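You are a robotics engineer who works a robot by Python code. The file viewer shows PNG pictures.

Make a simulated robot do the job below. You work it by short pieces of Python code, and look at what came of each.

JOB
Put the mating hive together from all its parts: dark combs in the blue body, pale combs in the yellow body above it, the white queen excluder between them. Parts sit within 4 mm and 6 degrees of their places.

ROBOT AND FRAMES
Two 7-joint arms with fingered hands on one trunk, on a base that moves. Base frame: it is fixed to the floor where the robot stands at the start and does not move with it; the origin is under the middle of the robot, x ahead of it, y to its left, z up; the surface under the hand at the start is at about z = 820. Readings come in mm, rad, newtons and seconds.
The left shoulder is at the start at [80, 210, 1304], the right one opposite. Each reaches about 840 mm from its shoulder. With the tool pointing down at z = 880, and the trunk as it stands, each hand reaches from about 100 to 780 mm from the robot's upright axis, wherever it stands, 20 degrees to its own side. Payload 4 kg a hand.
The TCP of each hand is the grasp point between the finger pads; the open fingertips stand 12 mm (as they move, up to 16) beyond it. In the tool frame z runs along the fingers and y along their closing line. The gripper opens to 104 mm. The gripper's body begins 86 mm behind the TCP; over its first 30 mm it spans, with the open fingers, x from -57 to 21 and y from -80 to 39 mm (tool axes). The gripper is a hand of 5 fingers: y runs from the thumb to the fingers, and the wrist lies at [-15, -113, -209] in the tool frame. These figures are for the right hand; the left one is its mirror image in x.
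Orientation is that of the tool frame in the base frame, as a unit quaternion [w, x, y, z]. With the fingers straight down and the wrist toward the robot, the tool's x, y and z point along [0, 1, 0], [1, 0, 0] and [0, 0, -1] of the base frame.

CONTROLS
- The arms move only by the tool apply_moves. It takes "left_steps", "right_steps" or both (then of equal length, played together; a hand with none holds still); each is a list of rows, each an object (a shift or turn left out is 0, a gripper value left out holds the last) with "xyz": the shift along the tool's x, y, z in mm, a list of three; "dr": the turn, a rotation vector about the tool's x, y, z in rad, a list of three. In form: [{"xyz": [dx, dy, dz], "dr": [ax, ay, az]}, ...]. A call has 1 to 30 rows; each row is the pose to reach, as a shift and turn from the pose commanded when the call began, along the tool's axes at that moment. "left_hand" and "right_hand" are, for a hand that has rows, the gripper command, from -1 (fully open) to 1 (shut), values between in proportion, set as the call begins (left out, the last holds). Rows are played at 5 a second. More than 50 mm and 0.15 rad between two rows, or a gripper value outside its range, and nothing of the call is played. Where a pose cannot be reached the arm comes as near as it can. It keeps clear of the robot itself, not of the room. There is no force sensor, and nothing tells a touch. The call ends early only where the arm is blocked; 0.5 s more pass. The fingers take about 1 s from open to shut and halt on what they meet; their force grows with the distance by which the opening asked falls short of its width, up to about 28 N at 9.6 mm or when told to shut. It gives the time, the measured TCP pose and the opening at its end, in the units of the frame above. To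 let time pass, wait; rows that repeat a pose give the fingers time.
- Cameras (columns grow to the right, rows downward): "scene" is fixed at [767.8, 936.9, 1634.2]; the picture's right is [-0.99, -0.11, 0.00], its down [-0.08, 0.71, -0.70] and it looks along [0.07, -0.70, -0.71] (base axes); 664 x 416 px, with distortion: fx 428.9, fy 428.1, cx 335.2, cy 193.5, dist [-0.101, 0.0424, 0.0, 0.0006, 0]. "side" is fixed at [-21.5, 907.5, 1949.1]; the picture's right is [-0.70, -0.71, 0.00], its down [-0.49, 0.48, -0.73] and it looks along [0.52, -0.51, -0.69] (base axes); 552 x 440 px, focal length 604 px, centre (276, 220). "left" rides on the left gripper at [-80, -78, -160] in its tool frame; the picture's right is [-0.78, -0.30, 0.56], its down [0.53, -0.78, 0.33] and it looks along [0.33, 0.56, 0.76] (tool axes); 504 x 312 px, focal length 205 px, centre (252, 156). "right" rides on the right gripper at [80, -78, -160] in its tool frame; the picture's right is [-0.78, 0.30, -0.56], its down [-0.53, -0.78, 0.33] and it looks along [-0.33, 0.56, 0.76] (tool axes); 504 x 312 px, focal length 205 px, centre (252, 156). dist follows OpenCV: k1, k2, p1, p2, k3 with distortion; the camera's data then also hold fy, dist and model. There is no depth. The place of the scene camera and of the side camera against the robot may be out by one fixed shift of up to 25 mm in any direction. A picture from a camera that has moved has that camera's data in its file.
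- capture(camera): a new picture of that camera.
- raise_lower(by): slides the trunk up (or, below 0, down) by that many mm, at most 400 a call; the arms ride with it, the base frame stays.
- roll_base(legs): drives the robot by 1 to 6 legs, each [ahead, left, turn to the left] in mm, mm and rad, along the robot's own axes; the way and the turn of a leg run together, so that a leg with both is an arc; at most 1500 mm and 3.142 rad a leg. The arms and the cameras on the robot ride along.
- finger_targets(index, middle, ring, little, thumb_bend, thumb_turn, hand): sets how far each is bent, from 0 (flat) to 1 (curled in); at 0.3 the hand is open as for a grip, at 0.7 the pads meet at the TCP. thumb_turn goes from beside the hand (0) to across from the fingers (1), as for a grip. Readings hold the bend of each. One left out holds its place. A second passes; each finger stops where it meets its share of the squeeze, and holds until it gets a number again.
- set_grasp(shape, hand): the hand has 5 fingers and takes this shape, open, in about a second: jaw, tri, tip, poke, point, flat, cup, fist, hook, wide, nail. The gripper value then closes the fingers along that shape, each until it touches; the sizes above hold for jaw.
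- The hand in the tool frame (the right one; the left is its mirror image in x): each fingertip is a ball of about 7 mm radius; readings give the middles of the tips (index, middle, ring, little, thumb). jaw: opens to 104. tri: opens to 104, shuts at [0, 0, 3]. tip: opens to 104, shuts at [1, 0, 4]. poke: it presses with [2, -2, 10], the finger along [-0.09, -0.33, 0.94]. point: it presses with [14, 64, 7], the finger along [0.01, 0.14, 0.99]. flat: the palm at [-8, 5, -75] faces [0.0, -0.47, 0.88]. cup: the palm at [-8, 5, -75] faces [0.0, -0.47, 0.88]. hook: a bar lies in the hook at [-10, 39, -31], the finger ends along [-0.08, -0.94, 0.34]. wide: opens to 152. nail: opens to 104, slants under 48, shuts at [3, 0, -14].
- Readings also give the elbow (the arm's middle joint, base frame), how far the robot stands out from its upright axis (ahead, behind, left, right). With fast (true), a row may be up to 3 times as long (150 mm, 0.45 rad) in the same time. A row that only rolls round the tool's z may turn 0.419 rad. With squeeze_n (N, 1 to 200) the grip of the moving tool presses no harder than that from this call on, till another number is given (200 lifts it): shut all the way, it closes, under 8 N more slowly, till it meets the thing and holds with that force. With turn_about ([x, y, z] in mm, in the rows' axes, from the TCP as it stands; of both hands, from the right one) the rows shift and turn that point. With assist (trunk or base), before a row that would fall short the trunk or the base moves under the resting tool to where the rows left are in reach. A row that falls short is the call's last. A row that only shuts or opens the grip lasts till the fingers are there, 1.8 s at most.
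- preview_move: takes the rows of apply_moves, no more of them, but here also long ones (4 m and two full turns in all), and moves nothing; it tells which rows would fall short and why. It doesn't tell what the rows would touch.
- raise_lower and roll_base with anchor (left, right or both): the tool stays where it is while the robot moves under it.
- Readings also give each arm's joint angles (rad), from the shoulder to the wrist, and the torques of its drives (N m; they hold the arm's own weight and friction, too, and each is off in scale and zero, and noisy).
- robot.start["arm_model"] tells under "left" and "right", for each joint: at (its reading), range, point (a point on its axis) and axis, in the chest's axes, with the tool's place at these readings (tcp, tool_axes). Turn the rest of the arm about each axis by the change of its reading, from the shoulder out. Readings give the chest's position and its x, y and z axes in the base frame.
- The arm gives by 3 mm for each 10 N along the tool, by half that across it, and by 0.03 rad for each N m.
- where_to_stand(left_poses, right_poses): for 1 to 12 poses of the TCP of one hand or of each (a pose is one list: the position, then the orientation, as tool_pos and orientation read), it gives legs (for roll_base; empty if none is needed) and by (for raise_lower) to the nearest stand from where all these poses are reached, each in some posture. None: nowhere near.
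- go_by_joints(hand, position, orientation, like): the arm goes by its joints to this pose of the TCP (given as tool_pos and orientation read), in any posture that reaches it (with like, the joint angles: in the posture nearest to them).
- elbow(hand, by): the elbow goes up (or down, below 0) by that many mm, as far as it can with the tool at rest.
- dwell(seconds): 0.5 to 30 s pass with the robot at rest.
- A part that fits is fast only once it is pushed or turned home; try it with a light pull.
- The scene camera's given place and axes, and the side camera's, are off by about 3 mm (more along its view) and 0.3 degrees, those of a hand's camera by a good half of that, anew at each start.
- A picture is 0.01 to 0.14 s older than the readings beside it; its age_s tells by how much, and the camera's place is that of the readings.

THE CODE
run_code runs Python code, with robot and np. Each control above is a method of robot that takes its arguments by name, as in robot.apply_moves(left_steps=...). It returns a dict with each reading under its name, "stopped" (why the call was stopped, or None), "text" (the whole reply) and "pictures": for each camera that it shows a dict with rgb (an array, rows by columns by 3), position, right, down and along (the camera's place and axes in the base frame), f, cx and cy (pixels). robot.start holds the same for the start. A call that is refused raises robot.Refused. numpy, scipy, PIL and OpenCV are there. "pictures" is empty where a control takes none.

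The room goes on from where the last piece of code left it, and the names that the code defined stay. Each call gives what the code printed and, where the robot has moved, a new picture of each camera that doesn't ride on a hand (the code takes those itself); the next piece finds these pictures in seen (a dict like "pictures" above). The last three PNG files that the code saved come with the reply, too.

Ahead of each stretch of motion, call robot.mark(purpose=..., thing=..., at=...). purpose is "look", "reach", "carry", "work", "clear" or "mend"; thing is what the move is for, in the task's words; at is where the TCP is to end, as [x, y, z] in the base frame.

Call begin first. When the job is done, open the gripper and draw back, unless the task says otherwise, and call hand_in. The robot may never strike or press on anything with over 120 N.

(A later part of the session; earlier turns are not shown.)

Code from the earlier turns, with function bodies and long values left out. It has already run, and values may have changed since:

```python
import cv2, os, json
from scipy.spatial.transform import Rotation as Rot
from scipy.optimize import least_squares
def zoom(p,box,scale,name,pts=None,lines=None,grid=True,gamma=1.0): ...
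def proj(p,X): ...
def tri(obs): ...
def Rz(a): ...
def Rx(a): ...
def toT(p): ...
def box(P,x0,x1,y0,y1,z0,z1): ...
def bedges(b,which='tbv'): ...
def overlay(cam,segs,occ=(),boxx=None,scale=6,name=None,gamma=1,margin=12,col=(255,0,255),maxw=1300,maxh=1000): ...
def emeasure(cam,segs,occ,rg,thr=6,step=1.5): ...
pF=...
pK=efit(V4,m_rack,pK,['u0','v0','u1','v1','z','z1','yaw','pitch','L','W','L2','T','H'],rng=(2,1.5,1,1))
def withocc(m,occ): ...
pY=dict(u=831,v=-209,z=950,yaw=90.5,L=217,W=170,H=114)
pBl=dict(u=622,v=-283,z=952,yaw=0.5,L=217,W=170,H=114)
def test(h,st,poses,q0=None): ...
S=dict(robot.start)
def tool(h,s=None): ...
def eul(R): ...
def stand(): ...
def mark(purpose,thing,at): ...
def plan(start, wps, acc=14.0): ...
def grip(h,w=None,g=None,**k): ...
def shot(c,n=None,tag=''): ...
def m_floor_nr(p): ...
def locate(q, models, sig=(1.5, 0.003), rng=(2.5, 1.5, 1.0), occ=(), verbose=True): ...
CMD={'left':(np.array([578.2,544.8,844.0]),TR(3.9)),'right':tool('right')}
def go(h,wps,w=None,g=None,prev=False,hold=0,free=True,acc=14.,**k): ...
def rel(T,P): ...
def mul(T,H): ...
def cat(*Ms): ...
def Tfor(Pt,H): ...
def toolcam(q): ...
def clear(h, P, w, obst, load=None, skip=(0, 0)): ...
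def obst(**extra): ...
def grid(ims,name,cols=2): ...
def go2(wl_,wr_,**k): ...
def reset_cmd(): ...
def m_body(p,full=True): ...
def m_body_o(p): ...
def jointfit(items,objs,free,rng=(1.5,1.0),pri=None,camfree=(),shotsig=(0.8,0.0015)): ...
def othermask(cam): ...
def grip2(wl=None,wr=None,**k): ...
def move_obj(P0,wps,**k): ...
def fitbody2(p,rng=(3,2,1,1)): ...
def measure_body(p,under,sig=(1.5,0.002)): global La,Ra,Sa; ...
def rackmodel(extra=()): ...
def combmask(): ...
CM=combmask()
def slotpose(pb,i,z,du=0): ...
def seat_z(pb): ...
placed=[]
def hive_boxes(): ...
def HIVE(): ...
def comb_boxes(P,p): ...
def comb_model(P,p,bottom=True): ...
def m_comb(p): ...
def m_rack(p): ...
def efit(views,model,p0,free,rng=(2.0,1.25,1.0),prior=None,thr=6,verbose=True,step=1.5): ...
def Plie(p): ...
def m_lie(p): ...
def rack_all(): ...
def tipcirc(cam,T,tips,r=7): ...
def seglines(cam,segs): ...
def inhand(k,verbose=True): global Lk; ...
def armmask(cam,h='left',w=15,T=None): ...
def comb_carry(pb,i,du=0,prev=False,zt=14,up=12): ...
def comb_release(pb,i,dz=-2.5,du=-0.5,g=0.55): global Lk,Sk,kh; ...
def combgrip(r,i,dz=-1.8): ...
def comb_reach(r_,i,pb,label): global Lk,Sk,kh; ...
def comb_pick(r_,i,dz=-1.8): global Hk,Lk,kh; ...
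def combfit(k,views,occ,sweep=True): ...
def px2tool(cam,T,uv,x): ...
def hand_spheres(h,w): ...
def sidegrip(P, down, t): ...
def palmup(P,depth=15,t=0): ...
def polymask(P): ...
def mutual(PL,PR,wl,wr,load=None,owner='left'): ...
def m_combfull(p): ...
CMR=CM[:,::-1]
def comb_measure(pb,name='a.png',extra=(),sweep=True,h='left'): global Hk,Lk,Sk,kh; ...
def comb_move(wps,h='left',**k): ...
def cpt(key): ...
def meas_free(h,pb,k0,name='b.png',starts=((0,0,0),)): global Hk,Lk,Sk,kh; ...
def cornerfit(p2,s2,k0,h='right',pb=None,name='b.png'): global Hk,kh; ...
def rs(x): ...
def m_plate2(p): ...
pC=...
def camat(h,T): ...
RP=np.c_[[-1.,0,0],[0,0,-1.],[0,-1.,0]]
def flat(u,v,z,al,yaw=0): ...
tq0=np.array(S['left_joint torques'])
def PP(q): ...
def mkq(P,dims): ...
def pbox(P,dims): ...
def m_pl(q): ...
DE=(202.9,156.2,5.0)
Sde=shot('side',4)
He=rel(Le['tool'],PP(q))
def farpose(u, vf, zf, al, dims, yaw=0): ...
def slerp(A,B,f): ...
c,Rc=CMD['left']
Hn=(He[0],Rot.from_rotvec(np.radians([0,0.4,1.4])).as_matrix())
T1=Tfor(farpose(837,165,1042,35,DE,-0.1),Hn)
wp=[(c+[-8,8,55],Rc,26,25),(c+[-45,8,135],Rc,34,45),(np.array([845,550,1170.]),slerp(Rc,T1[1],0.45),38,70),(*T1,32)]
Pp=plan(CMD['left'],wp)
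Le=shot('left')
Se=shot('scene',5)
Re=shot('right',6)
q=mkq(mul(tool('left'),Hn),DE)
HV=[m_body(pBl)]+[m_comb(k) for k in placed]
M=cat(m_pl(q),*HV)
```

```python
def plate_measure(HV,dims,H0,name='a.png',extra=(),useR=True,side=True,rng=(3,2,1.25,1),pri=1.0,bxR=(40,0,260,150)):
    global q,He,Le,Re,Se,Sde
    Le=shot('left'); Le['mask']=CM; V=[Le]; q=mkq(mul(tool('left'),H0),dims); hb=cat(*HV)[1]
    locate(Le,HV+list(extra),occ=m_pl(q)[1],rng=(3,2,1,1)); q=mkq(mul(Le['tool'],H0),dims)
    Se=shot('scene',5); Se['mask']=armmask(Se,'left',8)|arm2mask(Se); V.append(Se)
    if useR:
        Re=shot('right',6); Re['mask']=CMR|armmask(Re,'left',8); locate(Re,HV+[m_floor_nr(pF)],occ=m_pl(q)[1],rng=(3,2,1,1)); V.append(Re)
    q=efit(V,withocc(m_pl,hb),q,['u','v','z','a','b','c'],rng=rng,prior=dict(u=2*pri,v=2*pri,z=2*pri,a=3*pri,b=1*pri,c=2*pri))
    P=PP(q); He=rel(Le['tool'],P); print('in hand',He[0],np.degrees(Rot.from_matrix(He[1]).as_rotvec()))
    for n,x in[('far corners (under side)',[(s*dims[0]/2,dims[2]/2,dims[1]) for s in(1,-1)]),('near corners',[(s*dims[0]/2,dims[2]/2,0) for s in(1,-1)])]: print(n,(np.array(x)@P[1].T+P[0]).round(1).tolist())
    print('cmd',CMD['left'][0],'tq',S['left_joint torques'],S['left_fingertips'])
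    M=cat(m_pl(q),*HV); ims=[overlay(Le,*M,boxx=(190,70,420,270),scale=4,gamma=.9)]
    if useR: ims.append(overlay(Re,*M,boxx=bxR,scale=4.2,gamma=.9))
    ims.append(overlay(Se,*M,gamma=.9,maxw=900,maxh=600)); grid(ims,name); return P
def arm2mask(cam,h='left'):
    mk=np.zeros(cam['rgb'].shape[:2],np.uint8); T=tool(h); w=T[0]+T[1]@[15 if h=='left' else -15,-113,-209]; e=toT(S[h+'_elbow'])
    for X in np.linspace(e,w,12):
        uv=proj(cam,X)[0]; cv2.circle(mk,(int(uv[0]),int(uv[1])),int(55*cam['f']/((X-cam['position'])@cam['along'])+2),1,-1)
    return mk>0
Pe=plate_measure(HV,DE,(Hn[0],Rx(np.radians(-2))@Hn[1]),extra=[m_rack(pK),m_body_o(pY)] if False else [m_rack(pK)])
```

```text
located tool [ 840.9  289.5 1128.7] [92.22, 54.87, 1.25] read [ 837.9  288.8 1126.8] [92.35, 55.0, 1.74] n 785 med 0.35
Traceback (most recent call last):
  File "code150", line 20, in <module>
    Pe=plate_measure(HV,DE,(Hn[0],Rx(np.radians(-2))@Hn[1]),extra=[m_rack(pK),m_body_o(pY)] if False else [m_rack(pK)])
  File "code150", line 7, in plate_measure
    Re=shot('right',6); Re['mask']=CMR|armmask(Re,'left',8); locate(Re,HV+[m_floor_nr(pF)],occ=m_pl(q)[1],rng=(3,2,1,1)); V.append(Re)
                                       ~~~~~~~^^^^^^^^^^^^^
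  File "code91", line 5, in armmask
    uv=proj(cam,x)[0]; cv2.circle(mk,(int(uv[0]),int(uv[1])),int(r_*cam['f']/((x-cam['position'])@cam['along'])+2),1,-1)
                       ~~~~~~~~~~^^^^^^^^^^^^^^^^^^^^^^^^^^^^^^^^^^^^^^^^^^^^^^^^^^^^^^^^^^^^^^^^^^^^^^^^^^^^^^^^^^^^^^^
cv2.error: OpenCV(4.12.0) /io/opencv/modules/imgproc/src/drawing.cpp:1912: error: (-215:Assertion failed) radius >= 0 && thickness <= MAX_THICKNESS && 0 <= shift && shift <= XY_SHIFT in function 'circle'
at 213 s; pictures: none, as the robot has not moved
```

```python
def armmask(cam,h='left',w=15,T=None):
    T=T or tool(h); mk=np.zeros(cam['rgb'].shape[:2],np.uint8); Sp=hand_spheres(h,w); X=Sp[:,:3]@T[1].T+T[0]
    for x,r_ in zip(X,Sp[:,3]):
        dep=(x-cam['position'])@cam['along']
        if dep<40: continue
        uv=proj(cam,x)[0]
        if np.abs(uv).max()<3000: cv2.circle(mk,(int(uv[0]),int(uv[1])),int(r_*cam['f']/dep+2),1,-1)
    return mk>0
Pe=plate_measure(HV,DE,(Hn[0],Rx(np.radians(-2))@Hn[1]),extra=[m_rack(pK)])
```

```text
located tool [ 840.9  289.5 1128.7] [92.22, 54.86, 1.26] read [ 837.9  288.8 1126.8] [92.35, 55.0, 1.74] n 785 med 0.36
located tool [ 614.    68.  1074.5] [-9.73, -0.25, -0.15] read [ 612.8   69.1 1073.8] [-9.78, -0.29, -0.18] n 1238 med 0.23
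{'u': 846.16, 'v': 293.15, 'z': 1132.03, 'a': 0.14, 'b': -0.29, 'c': 1.5} [(247, 0.1), (31, 0.27), (117, 0.07)]
in hand [-5.3 -0.8 -4.8] [-1.8  0.2  2.9]
far corners (under side) [[745.9, 171.0, 1033.4], [948.7, 168.7, 1038.8]]
near corners [[744.8, 295.8, 1127.3], [947.6, 293.5, 1132.7]]
cmd [ 837.5  289.  1126.8] tq [-0.23, 15.22, 2.84, 5.59, 0.26, 0.33, -0.02] [[-8.3, 5.0, 3.6], [9.1, 5.7, 3.0], [25.3, -3.2, -65.1], [36.8, -4.5, -70.8], [0.8, -9.1, 1.2]]
at 213 s; pictures: a.png
```

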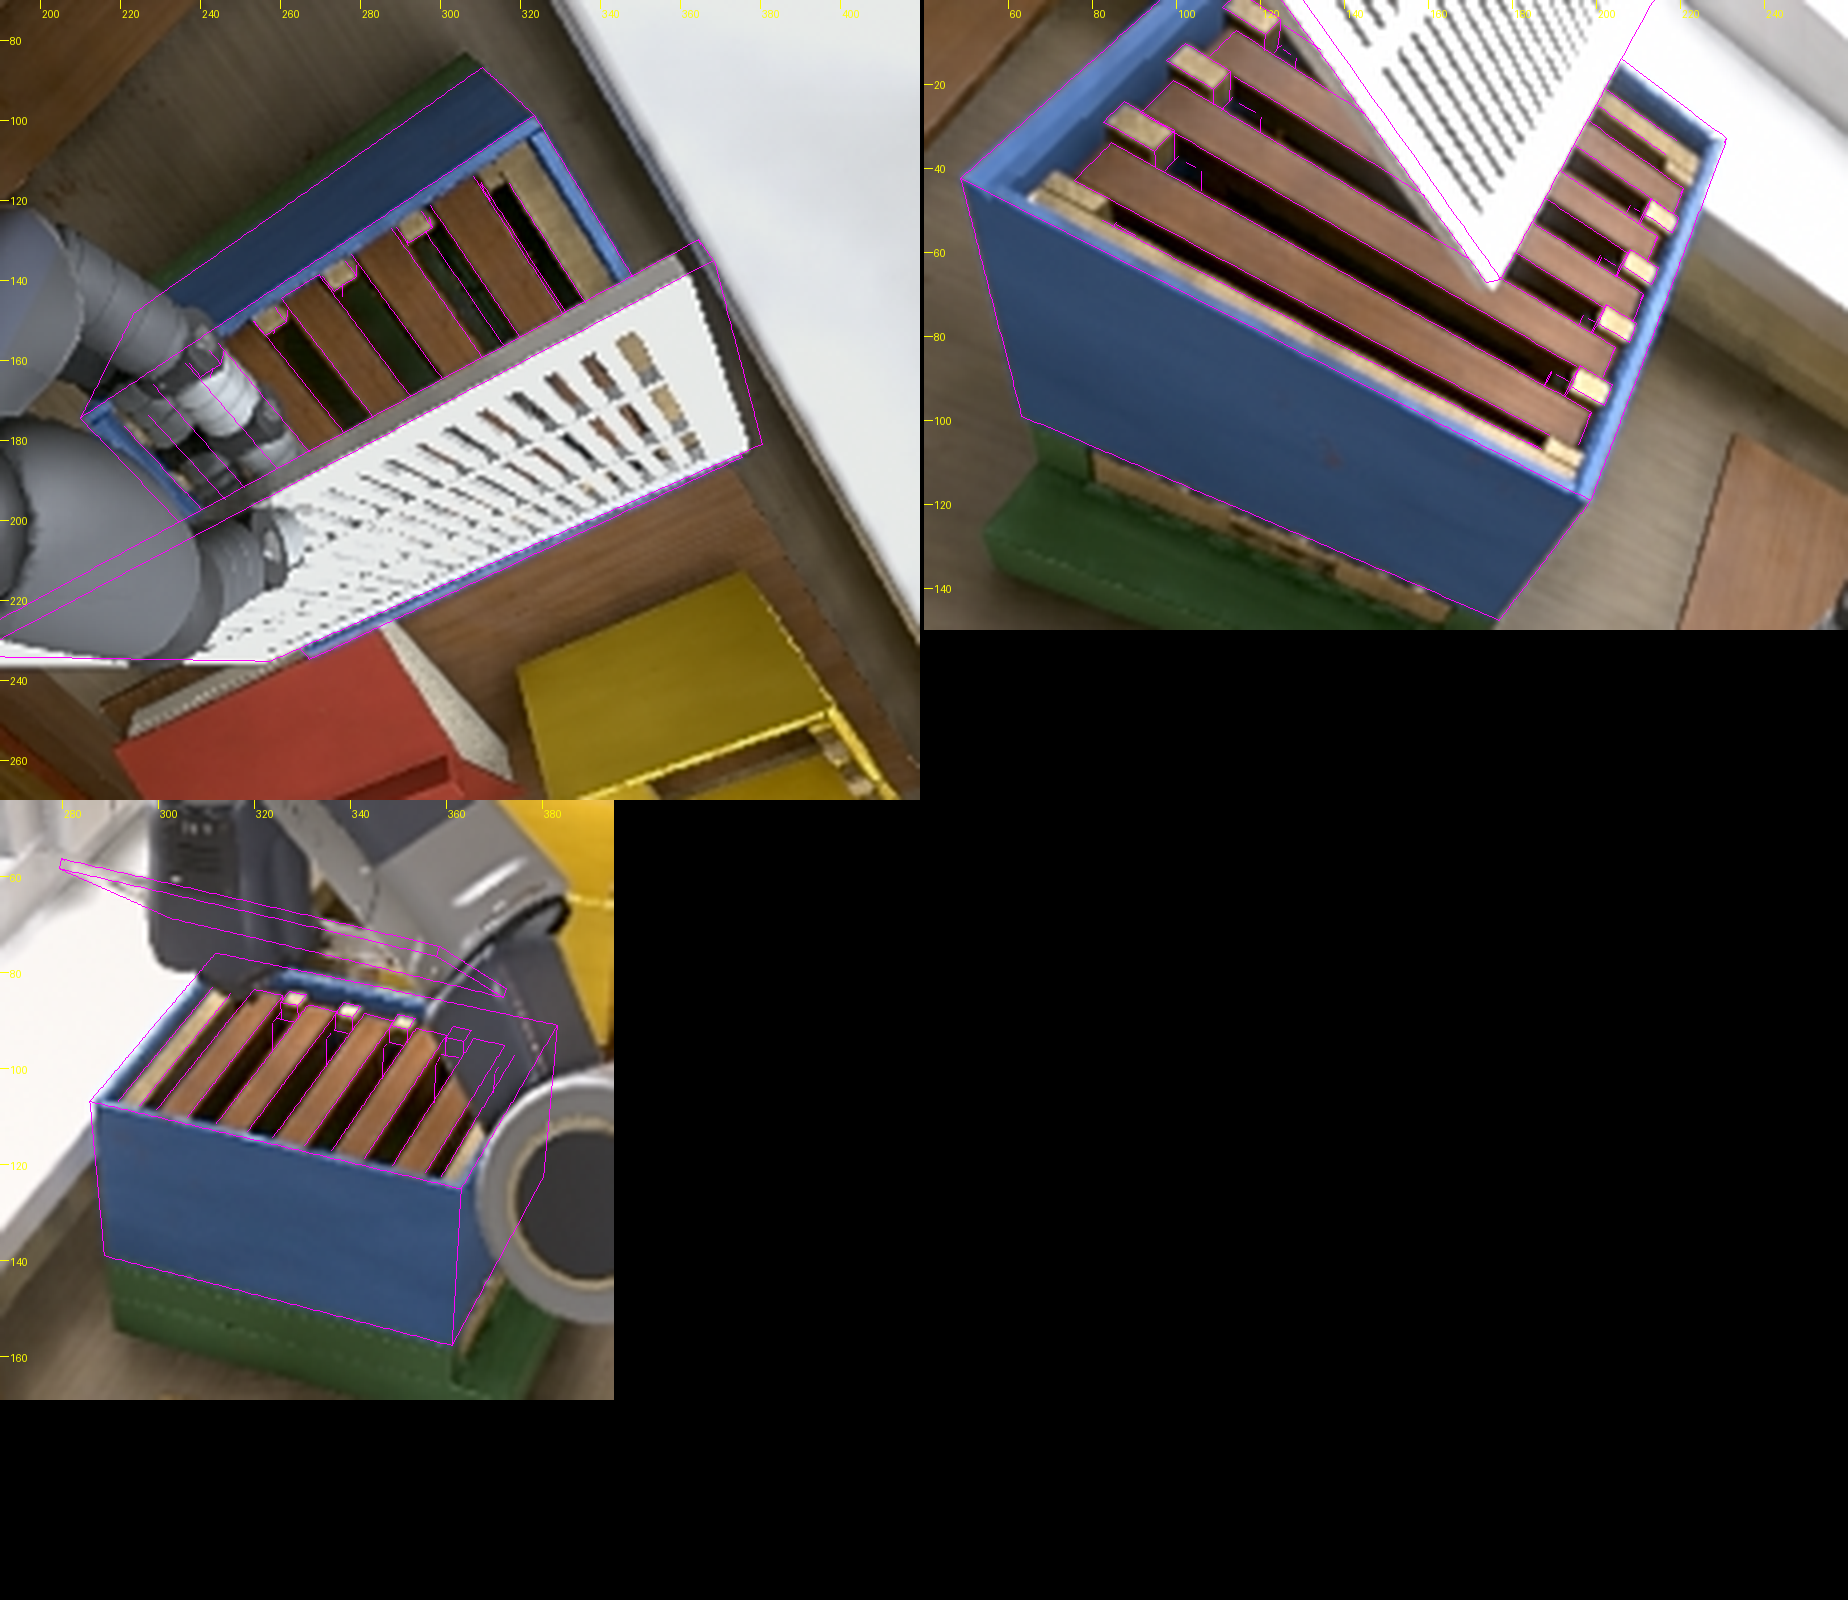

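```python
def score(views,mdl,p):
    sg,oc=mdl(p); Sg=np.array([np.asarray(a) for a in sg]); sc=[]
    for c in views:
        m_=emeasure(c,sg,oc,1.0)
        if len(m_)==0: sc.append(0); continue
        kk=m_[:,0].astype(int); X=Sg[kk,0]+m_[:,1:2]*(Sg[kk,1]-Sg[kk,0]); e=((proj(c,X)-m_[:,2:4])*m_[:,4:6]).sum(1); sc.append((m_[:,6]*np.exp(-0.5*(e/0.4)**2)).sum()*c.get('w',1))
    return np.array(sc)
def msfit(views,mdl,p0,free,starts,rng=(1.5,1.0),prior=None):
    out=[]
    for s_ in starts:
        p=efit(views,mdl,dict(p0,**{k_:p0[k_]+v_ for k_,v_ in s_.items()}),free,rng=rng,prior=prior,verbose=False); out.append((score(views,mdl,p),p))
    out.sort(key=lambda a:-a[0].sum())
    for sc,p in out[:3]: print(sc.round(),{k_:round(float(p[k_]),2) for k_ in free})
    return out[0][1]
def plate_report(q,HV,name='a.png',useR=True,bxR=(40,0,260,150)):
    global He
    dims=q['dims']; P=PP(q); He=rel(Le['tool'],P); print('in hand',He[0],np.degrees(Rot.from_matrix(He[1]).as_rotvec()))
    for n,x in[('far corners (under side)',[(s*dims[0]/2,dims[2]/2,dims[1]) for s in(1,-1)]),('near corners',[(s*dims[0]/2,dims[2]/2,0) for s in(1,-1)])]: print(n,(np.array(x)@P[1].T+P[0]).round(1).tolist())
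    print('cmd',CMD['left'][0],'tq',S['left_joint torques'],S['left_fingertips'])
    M=cat(m_pl(q),*HV); ims=[overlay(Le,*M,boxx=(190,70,420,270),scale=4,gamma=.9)]
    ims.append(overlay(Re,*M,boxx=bxR,scale=4.4,gamma=.9) if useR else overlay(Se,*M,gamma=.9,maxw=950,maxh=800)); grid(ims,name); return P
def plate_measure(HV,dims,H0,name='a.png',extra=(),useR=True,starts=None,bxR=(40,0,260,150)):
    global q,Le,Re,Se
    Le=shot('left'); Le['mask']=CM; V=[Le]; q=mkq(mul(tool('left'),H0),dims); hb=cat(*HV)[1]
    locate(Le,HV+list(extra),occ=m_pl(q)[1],rng=(3,2,1,1)); q=mkq(mul(Le['tool'],H0),dims)
    Se=shot('scene',5); Se['mask']=armmask(Se,'left',8)|arm2mask(Se); V.append(Se)
    if useR:
        Re=shot('right',6); Re['mask']=CMR|armmask(Re,'left',8); locate(Re,HV+[m_floor_nr(pF)],occ=m_pl(q)[1],rng=(3,2,1,1)); V.append(Re)
    starts=starts or [dict(a=a,c=c_,u=u) for a in(0,-1.2,1.2) for c_ in(0,1.5,-1.5) for u in(0,)]
    q=msfit(V,withocc(m_pl,hb),q,['u','v','z','a','b','c'],starts,rng=(2,1.25,1),prior=dict(u=1,v=1.5,z=1.5,a=2,b=0.7,c=2))
    return plate_report(q,HV,name,useR,bxR)
Pe=plate_measure(HV,DE,(np.array([0.2,-1.3,-5.3]),Rx(np.radians(-2))@Rot.from_rotvec(np.radians([0,0.3,2.4])).as_matrix()),extra=[m_rack(pK)])
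```

```text
located tool [ 840.9  289.5 1128.7] [92.21, 54.86, 1.25] read [ 837.9  288.8 1126.8] [92.35, 55.0, 1.74] n 797 med 0.35
located tool [ 614.    68.  1074.5] [-9.72, -0.25, -0.15] read [ 612.8   69.1 1073.8] [-9.78, -0.29, -0.18] n 1234 med 0.23
[210.  17. 178.] {'u': 841.54, 'v': 293.14, 'z': 1131.43, 'a': 0.17, 'b': -0.31, 'c': 0.76}
[210.  17. 177.] {'u': 841.54, 'v': 293.14, 'z': 1131.42, 'a': 0.17, 'b': -0.32, 'c': 0.77}
[210.  17. 177.] {'u': 841.53, 'v': 293.14, 'z': 1131.43, 'a': 0.17, 'b': -0.32, 'c': 0.77}
in hand [-0.7 -0.2 -4.5] [-1.8  0.1  3.2]
far corners (under side) [[741.6, 171.1, 1032.3], [944.4, 168.6, 1038.7]]
near corners [[740.2, 295.9, 1126.2], [943.0, 293.4, 1132.6]]
cmd [ 837.5  289.  1126.8] tq [-0.23, 15.22, 2.84, 5.59, 0.26, 0.33, -0.02] [[-8.3, 5.0, 3.6], [9.1, 5.7, 3.0], [25.3, -3.2, -65.1], [36.8, -4.5, -70.8], [0.8, -9.1, 1.2]]
at 213 s; pictures: a.png
```

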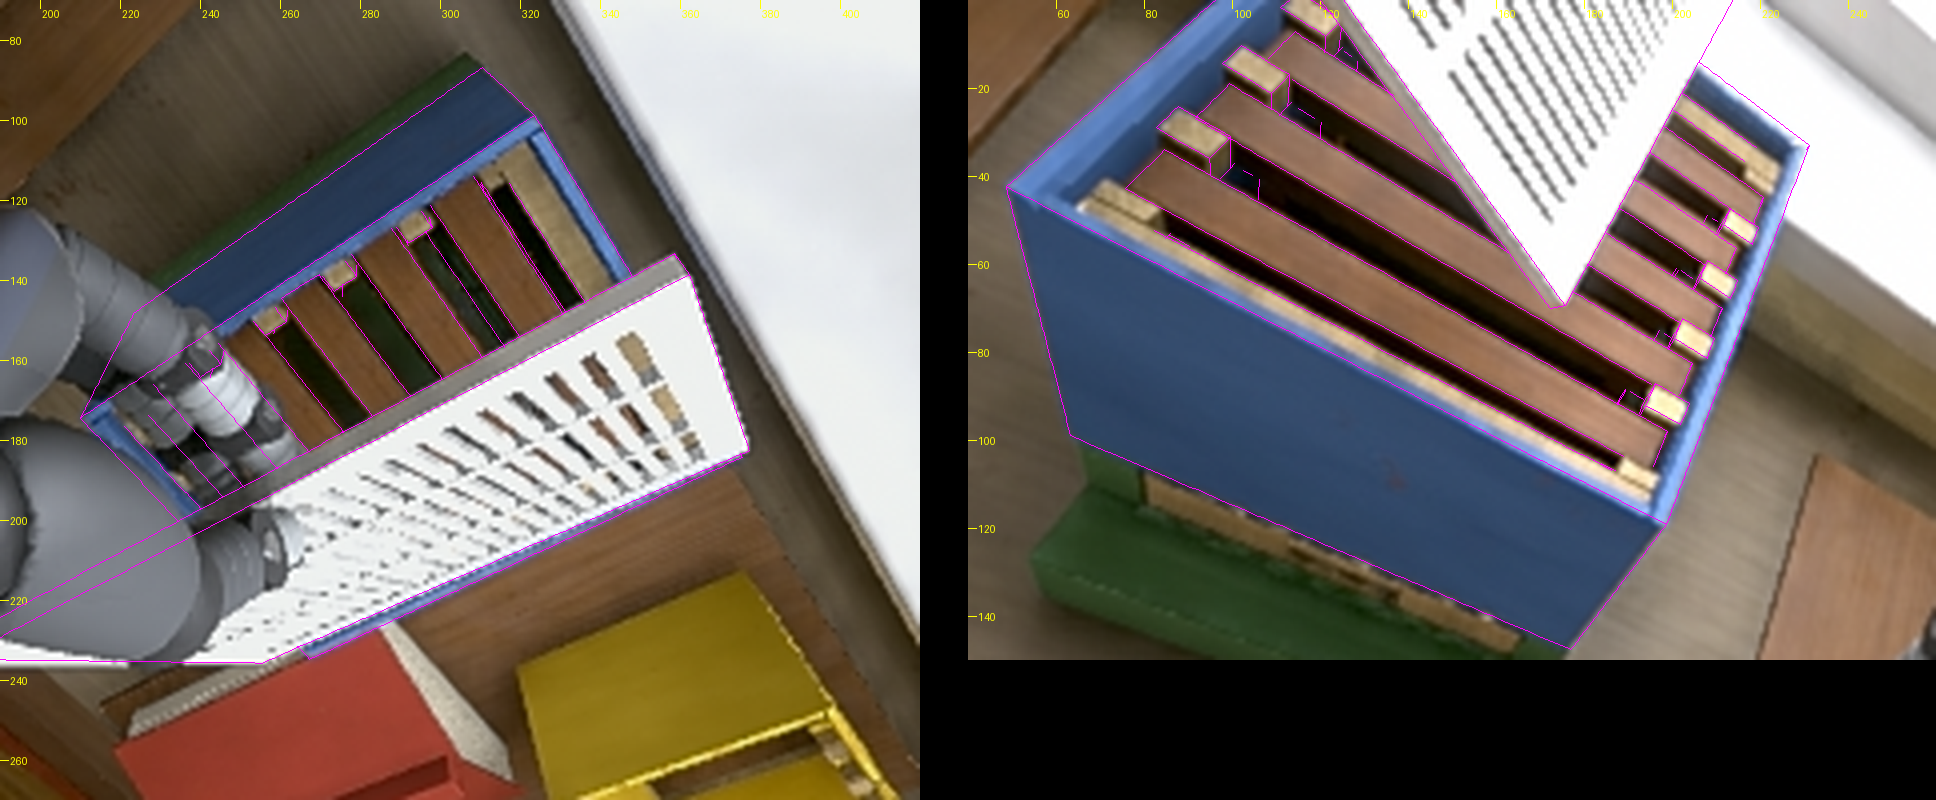

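```python
def plate_move(wps,**k):
    H=rel(CMD['left'],PP(q)); return go('left',[(*Tfor(w[0],H),*w[1:]) for w in wps],free=False,**k)
r=plate_move([(farpose(837.3,153,996,17,DE,-0.1),22)])
Pe=plate_measure(HV,DE,He,extra=[m_rack(pK)])
```

```text
t=215.1 left [ 833.6  297.5 1038.4] ypr [102.33, 74.35, 12.3] w 1.2 elbow [ 542.7  520.5 1108.1] chest z 1303.0
located tool [ 837.   299.9 1039.8] [101.51, 74.2, 11.22] read [ 833.6  297.5 1038.4] [102.33, 74.35, 12.3] n 739 med 0.26
located tool [ 614.1   68.  1074.9] [-9.66, -0.27, -0.21] read [ 612.9   69.1 1073.8] [-9.78, -0.29, -0.18] n 825 med 0.27
[165.   2. 134.] {'u': 838.92, 'v': 304.24, 'z': 1041.77, 'a': -1.46, 'b': 1.29, 'c': -2.07}
[164.   2. 132.] {'u': 838.79, 'v': 304.26, 'z': 1041.81, 'a': -1.43, 'b': 1.26, 'c': -2.07}
[ 56.   0. 226.] {'u': 838.9, 'v': 303.77, 'z': 1042.53, 'a': -2.25, 'b': 0.89, 'c': 0.94}
in hand [-1.9 -0.8 -4.7] [-3.3  1.3  1.1]
far corners (under side) [[733.2, 158.6, 993.5], [935.9, 155.7, 985.0]]
near corners [[737.5, 306.5, 1043.6], [940.2, 303.6, 1035.2]]
cmd [ 833.4  296.9 1038.9] tq [0.18, 13.71, 2.3, 7.24, 0.61, 0.32, 0.04] [[-8.3, 5.0, 3.6], [9.1, 5.7, 3.0], [25.3, -3.2, -65.1], [36.8, -4.5, -70.8], [0.4, -9.4, 3.1]]
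at 215 s; pictures: scene, side, a.png
```

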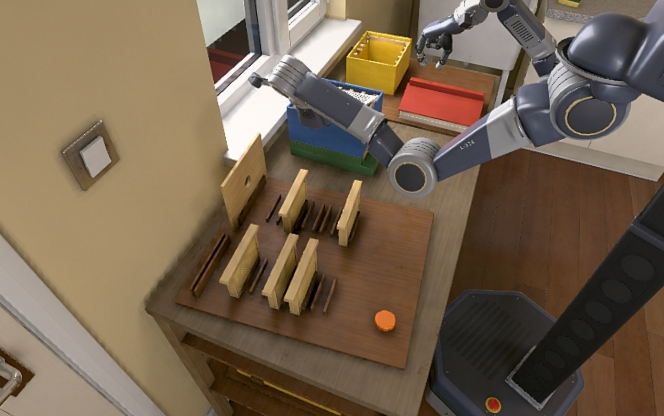

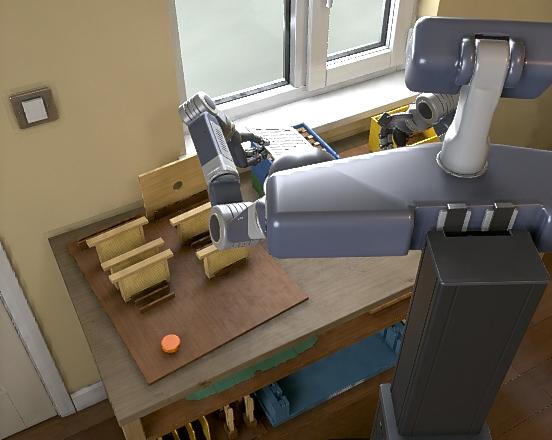

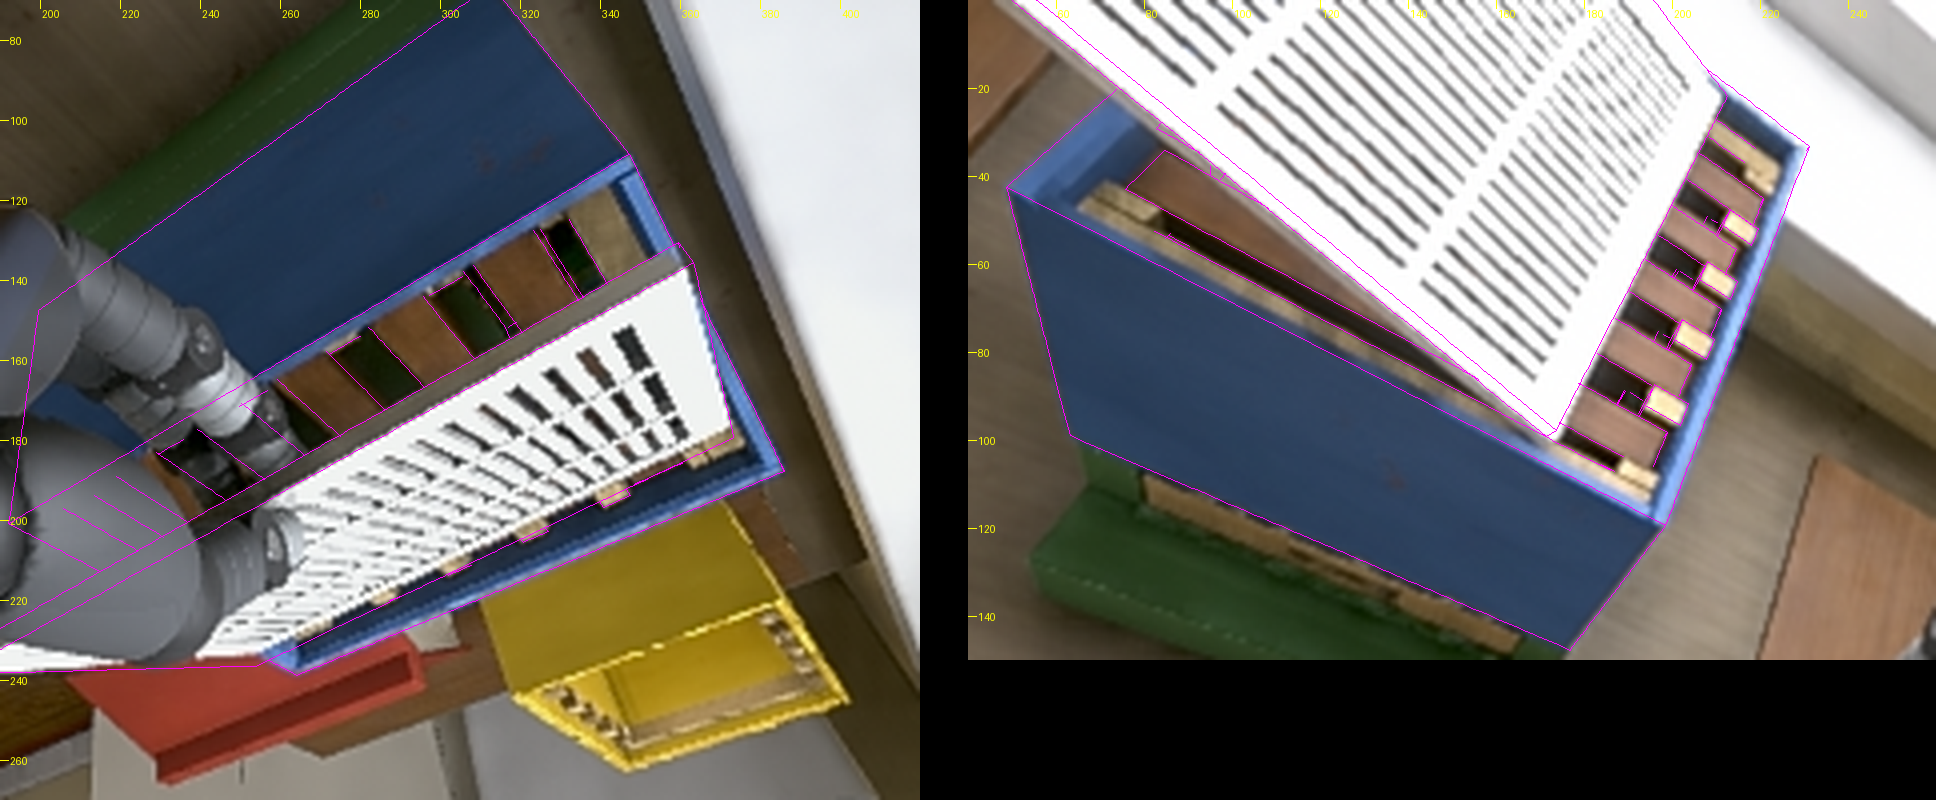

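```python
grid([zoom(Le,(335,115,395,200),9,None,gamma=1.0),zoom(Le,(225,205,300,250),9,None,gamma=1.0),zoom(Re,(150,75,210,125),11,None),zoom(Re,(185,0,240,50),11,None)],'a.png')
```

```text
at 215 s; pictures: a.png
```

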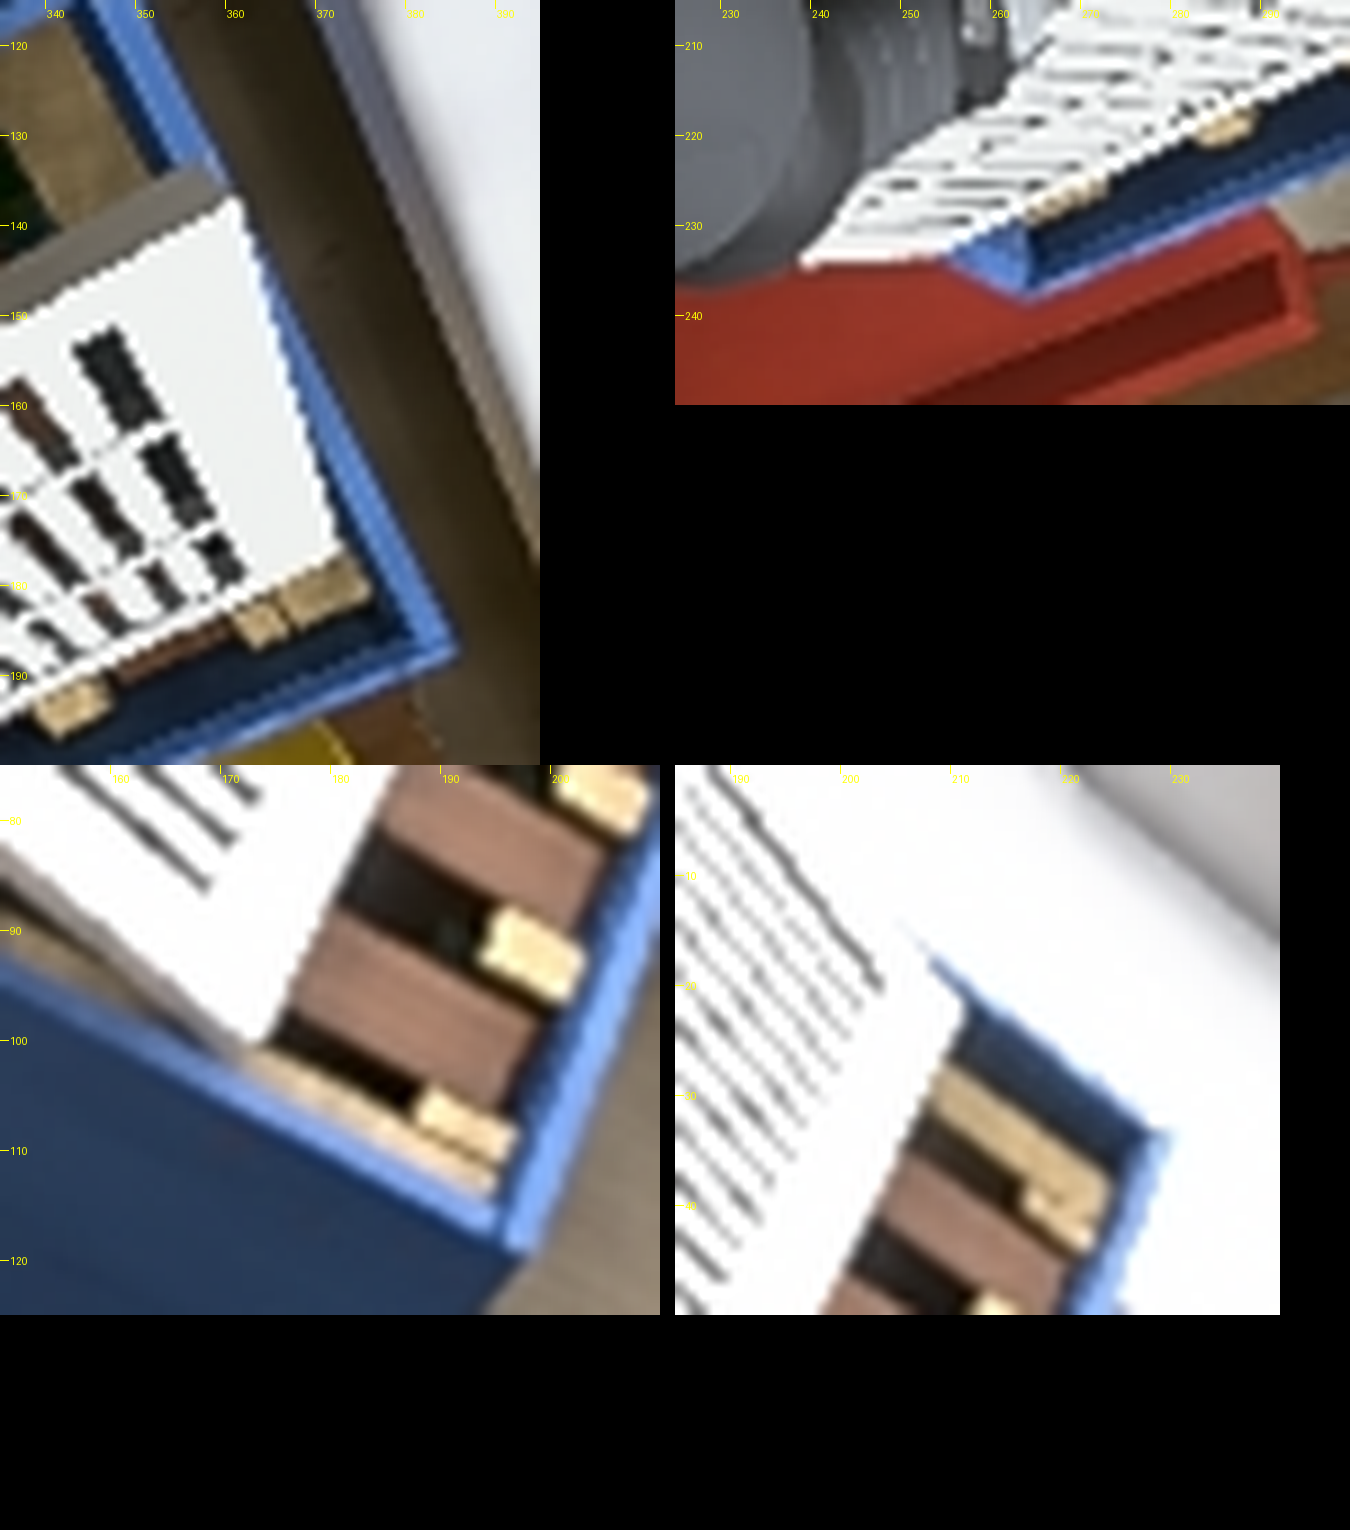

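```python
def ptfit(q0,obs,prior=dict(u=3,v=3,z=3,a=5,b=2,c=3)):
    fr=['u','v','z','a','b','c']; L_,H_,t_=q0['dims']
    def rs(x):
        P=PP(dict(q0,**dict(zip(fr,x))))
        return np.concatenate([proj(cam,P[0]+P[1]@[k_[0]*L_/2,k_[1]*t_/2,k_[2]*H_])[0]-uv for cam,k_,uv in obs]+[np.array([(xi-q0[f])/prior[f] for f,xi in zip(fr,x)])*0.5])
    s_=least_squares(rs,[q0[f] for f in fr]); print(s_.x,s_.fun.round(1)); return dict(q0,**dict(zip(fr,s_.x)))
q1=ptfit(q,[(Le,(-1,1,0),(357.8,132.5)),(Le,(-1,-1,0),(361.5,137)),(Le,(-1,-1,1),(373,176)),(Le,(1,-1,1),(254.5,233.5)),(Re,(1,-1,1),(174.2,100.2)),(Re,(-1,-1,1),(211.5,22))])
q=msfit([Le,Re],withocc(m_pl,cat(*HV)[1]),q1,['u','v','z','a','b','c'],[{}],rng=(1.25,1),prior=dict(u=1,v=1.5,z=1.5,a=2,b=0.7,c=2))
plate_report(q,HV)
print(tri([(Le,(373,176)),(Re,(211.5,22))]),tri([(Le,(254.5,233.5)),(Re,(174.2,100.2))]))
```

```text
[ 837.2  303.  1041.6   -3.1    0.1   -1.8] [-0.  -0.3  0.1  0.3 -0.1  0.4  0.3 -0.1 -0.  -0.2 -0.4  0.2 -0.3 -0.2 -0.  -0.2 -0.3  0.1]
[192. 253.] {'u': 836.6, 'v': 303.01, 'z': 1040.6, 'a': -2.76, 'b': 0.42, 'c': -1.54}
in hand [ 0.4  0.1 -3.2] [-4.6  0.4  1.6]
far corners (under side) [[733.2, 157.4, 987.5], [936.1, 156.9, 981.8]]
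near corners [[735.1, 304.1, 1041.1], [937.9, 303.6, 1035.4]]
cmd [ 833.4  296.9 1038.9] tq [0.18, 13.71, 2.3, 7.24, 0.61, 0.32, 0.04] [[-8.3, 5.0, 3.6], [9.1, 5.7, 3.0], [25.3, -3.2, -65.1], [36.8, -4.5, -70.8], [0.4, -9.4, 3.1]]
[938.1 155.9 986.4] [734.3 155.3 992.8]
at 215 s; pictures: a.png
```

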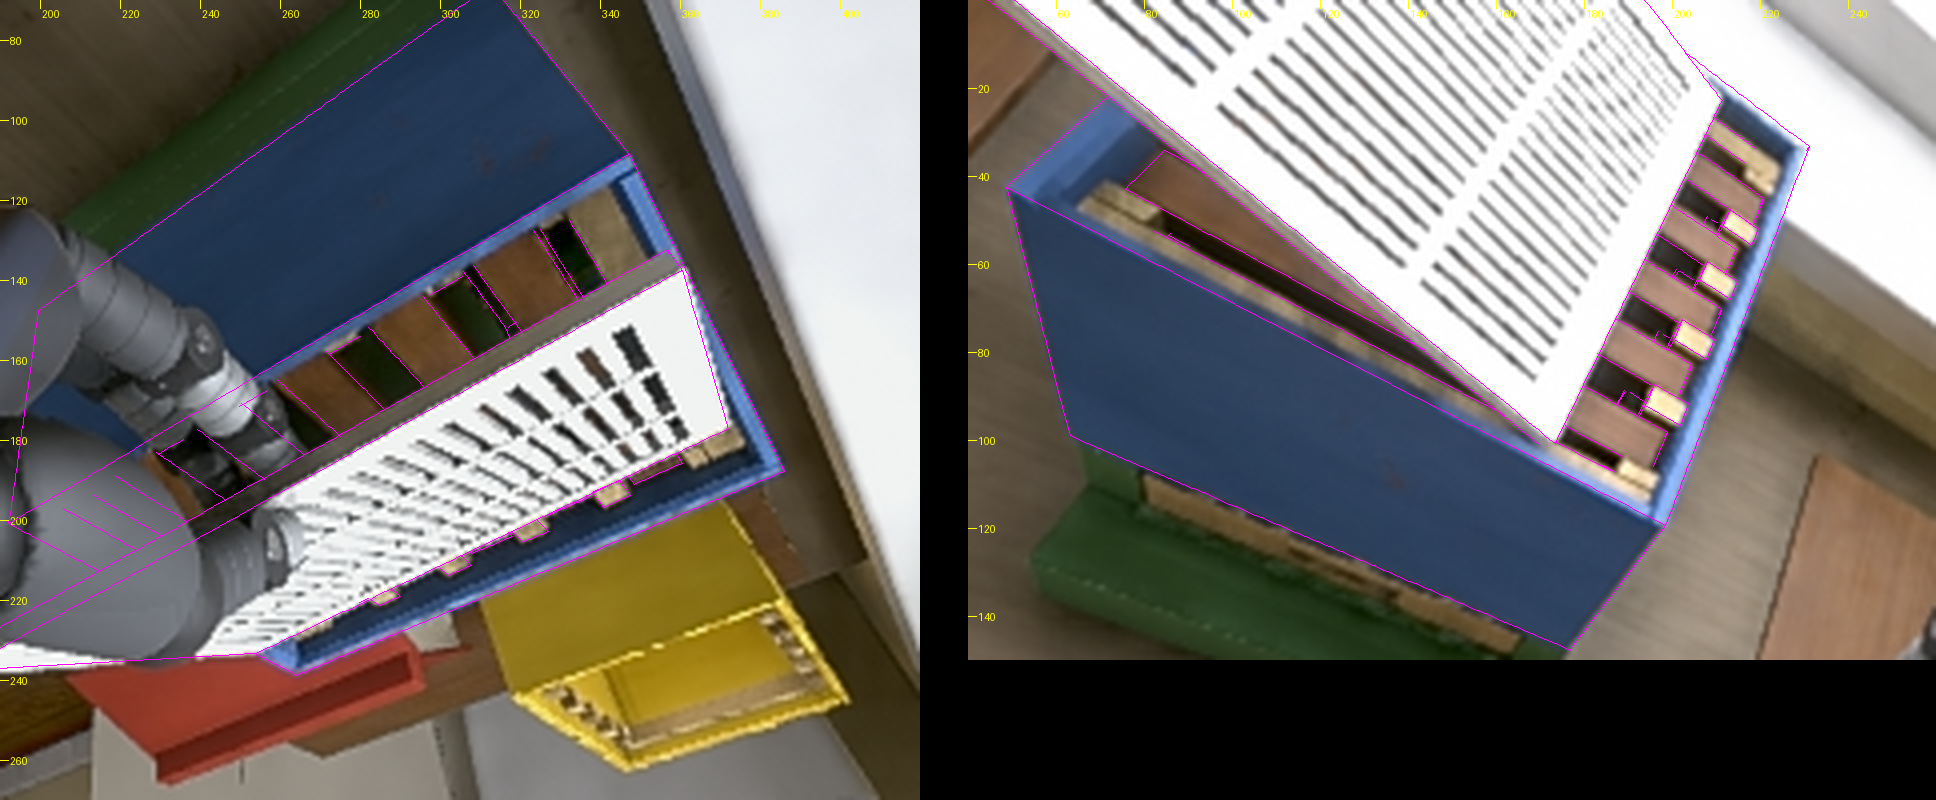

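```python
c,Rc=CMD['left']; off=c-Le['tool'][0]; print('cmd - located',off)
Hn=(np.array([0.2,-0.3,-3.8]),Rot.from_rotvec(np.radians([0,0.3,1.8])).as_matrix())
Tt=Tfor((np.array([837.1,308.7,993.8]),farpose(0,0,0,11,DE,-0.1)[1]),Hn)
dR=Rc@Le['tool'][1].T; Tt=(Tt[0]+off,dR@Tt[1]); print(Tt[0],np.degrees(Rot.from_matrix(dR).as_rotvec()))
Ta=(c+[1.6,0,0.5],Rc@Rot.from_rotvec(np.radians([0,0,0.0])).as_matrix())
r=go('left',[(*Ta,3,0.5),(Tt[0]+[0.6,0,14],slerp(Rc,Tt[1],0.75),12,6),(*Tt,6)],free=False)
Hq=(He[0],Rot.from_rotvec(np.radians([5,0.3,1.8])).as_matrix())
Pe=plate_measure(HV,DE,Hq,extra=[m_rack(pK)],starts=[dict(a=a) for a in(0,-1,1,-2,2)])
```

```text
cmd - located [-3.6 -3.1 -1. ]
[833.7 302.  991.8] [-0.5  0.1 -0.1]
t=216.6 left [834.9 301.5 992.6] ypr [99.98, 79.2, 10.03] w 1.1 elbow [ 526.1  525.8 1088. ] chest z 1303.7
located tool [831.9 303.1 990.3] [99.23, 79.63, 9.38] read [834.9 301.5 992.6] [99.98, 79.2, 10.03] n 722 med 0.26
located tool [ 614.    68.3 1075.6] [-9.72, -0.18, -0.17] read [ 612.6   69.3 1074. ] [-9.78, -0.29, -0.18] n 687 med 0.23
[256.  49.  75.] {'u': 830.03, 'v': 309.13, 'z': 990.17, 'a': 0.62, 'b': -0.44, 'c': 0.02}
[256.  49.  75.] {'u': 830.03, 'v': 309.13, 'z': 990.17, 'a': 0.62, 'b': -0.44, 'c': 0.02}
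[198.  49.  82.] {'u': 829.43, 'v': 308.7, 'z': 995.13, 'a': -1.21, 'b': -0.56, 'c': 0.1}
in hand [ 1.8  1.2 -5.9] [ 5.6 -0.1  1.8]
far corners (under side) [[728.4, 153.8, 974.9], [931.3, 153.5, 975.4]]
near corners [[728.6, 309.5, 987.5], [931.5, 309.2, 987.9]]
cmd [833.7 302.  991.8] tq [-0.33, 11.74, 1.49, 5.63, 0.31, 0.16, -0.06] [[-8.3, 5.0, 3.6], [9.1, 5.7, 3.0], [25.3, -3.2, -65.1], [36.8, -4.5, -70.8], [-0.5, -9.1, 2.4]]
at 217 s; pictures: scene, side, a.png
```

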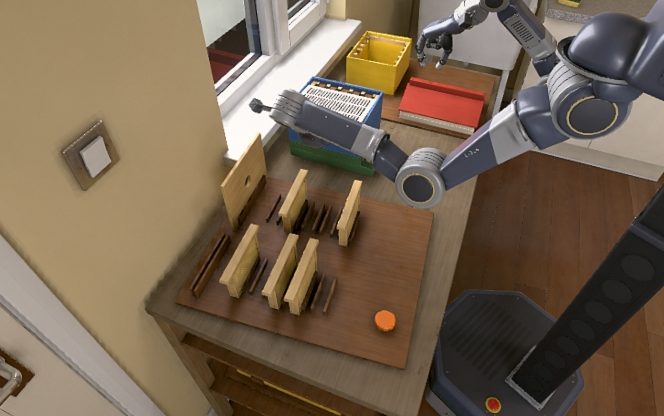

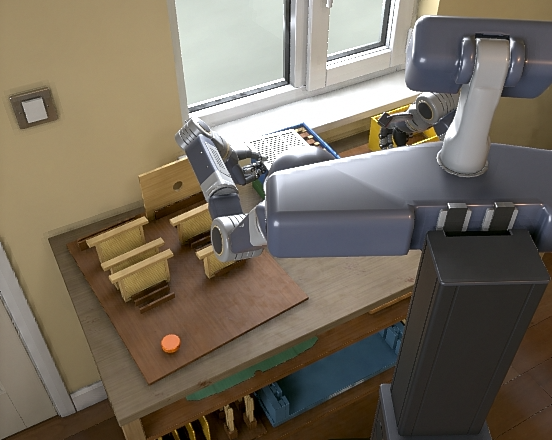

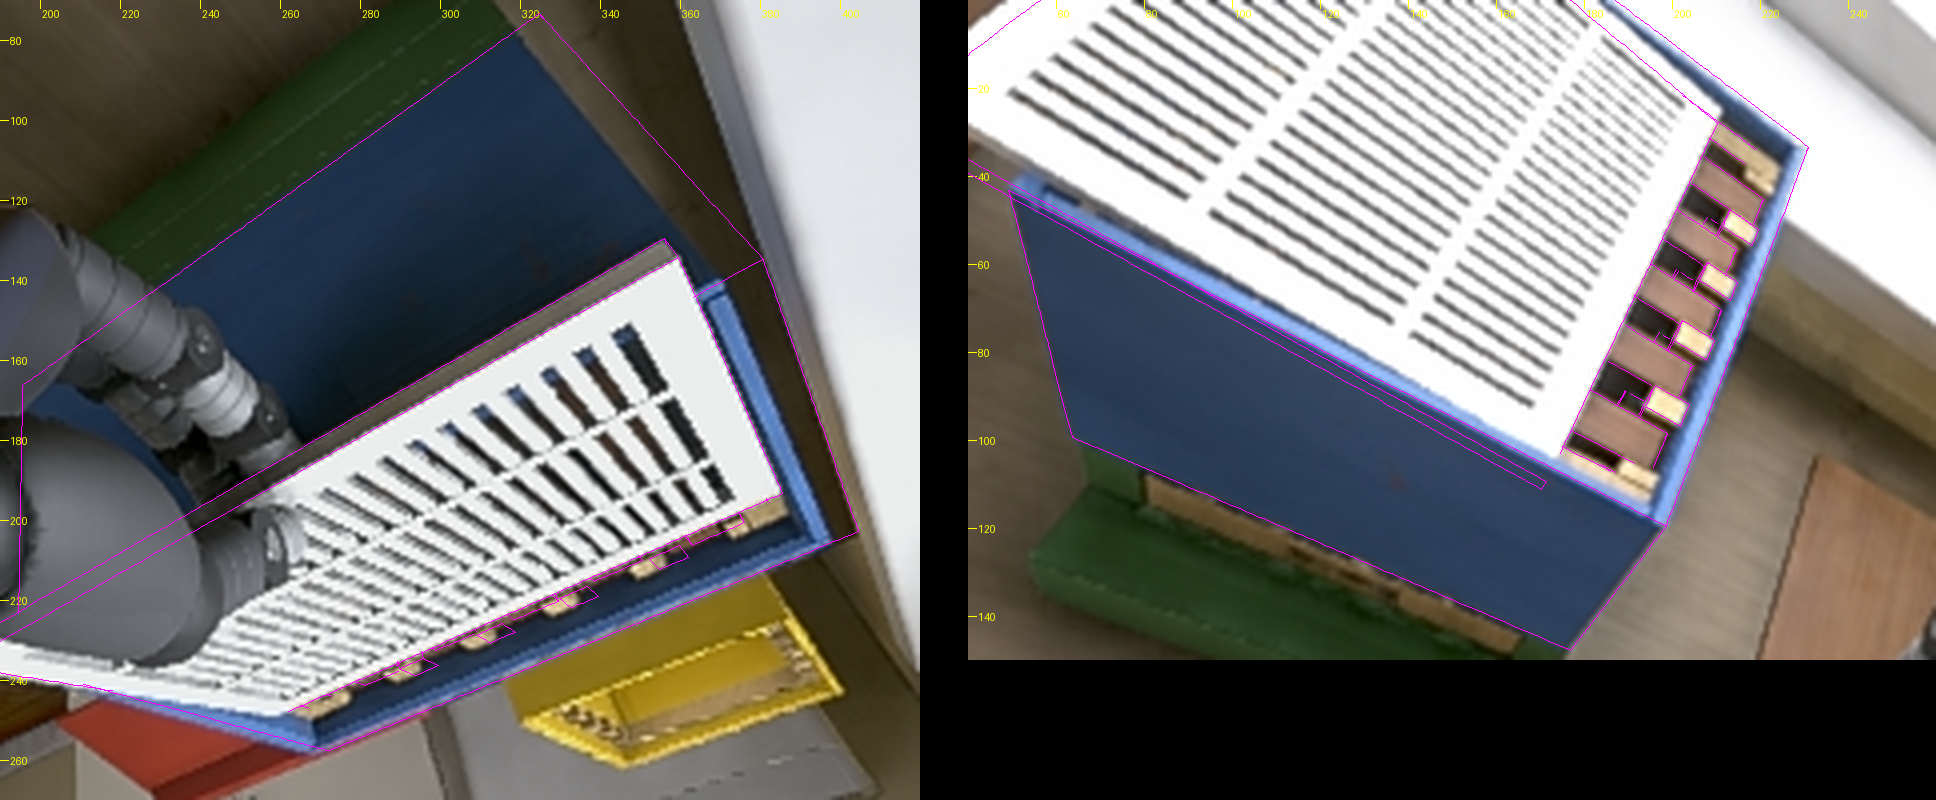

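```python
def locate2(qq,models,off,**k):
    raw=qq['raw']; qq['raw']=dict(raw,position=raw['position']+np.array(off,float))
    locate(qq,models,verbose=False,**k); qq['raw']=raw; qq['tool']=(qq['tool'][0]+np.array(off,float),qq['tool'][1])
    p,R=tool(qq['cam'],qq['S']); sc=score([qq],lambda _:(sum([m[0] for m in models],[]),sum([m[1] for m in models],[])+list(k.get('occ',()))),None)
    print('located',qq['tool'][0],eul(qq['tool'][1]),'read',p,'score',sc.round()); return qq['tool']
q0=mkq((np.array([837,309,993.5]),farpose(0,0,0,5.7,DE,-0.1)[1]),DE)
locate2(Le,HV,(3,3,1),occ=m_pl(q0)[1],rng=(2.5,1.5,1,1),sig=(2,0.003))
q=msfit([Le,Re,Se],withocc(m_pl,cat(*HV)[1]),q0,['u','v','z','a','b','c'],[{},dict(z=1.5),dict(v=-1.5)],rng=(2,1.25,1),prior=dict(u=1,v=1.5,z=1.5,a=2,b=0.7,c=2))
plate_report(q,HV);
```

```text
located [839.8 304.9 994.1] [100.11, 79.34, 10.26] read [834.9 301.5 992.6] score [224.]
[221. 171.  24.] {'u': 836.8, 'v': 309.28, 'z': 992.7, 'a': 1.05, 'b': -0.03, 'c': 0.01}
[221. 171.  24.] {'u': 836.81, 'v': 309.26, 'z': 992.68, 'a': 1.05, 'b': -0.04, 'c': 0.01}
[223. 169.  24.] {'u': 836.72, 'v': 309.31, 'z': 992.74, 'a': 1.04, 'b': -0.02, 'c': -0.02}
in hand [ 3.   2.3 -4. ] [ 5.8 -0.2  1.9]
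far corners (under side) [[735.2, 153.9, 977.5], [938.1, 153.7, 977.6]]
near corners [[735.3, 309.6, 990.2], [938.2, 309.4, 990.2]]
cmd [833.7 302.  991.8] tq [-0.33, 11.74, 1.49, 5.63, 0.31, 0.16, -0.06] [[-8.3, 5.0, 3.6], [9.1, 5.7, 3.0], [25.3, -3.2, -65.1], [36.8, -4.5, -70.8], [-0.5, -9.1, 2.4]]
at 217 s; pictures: a.png
```

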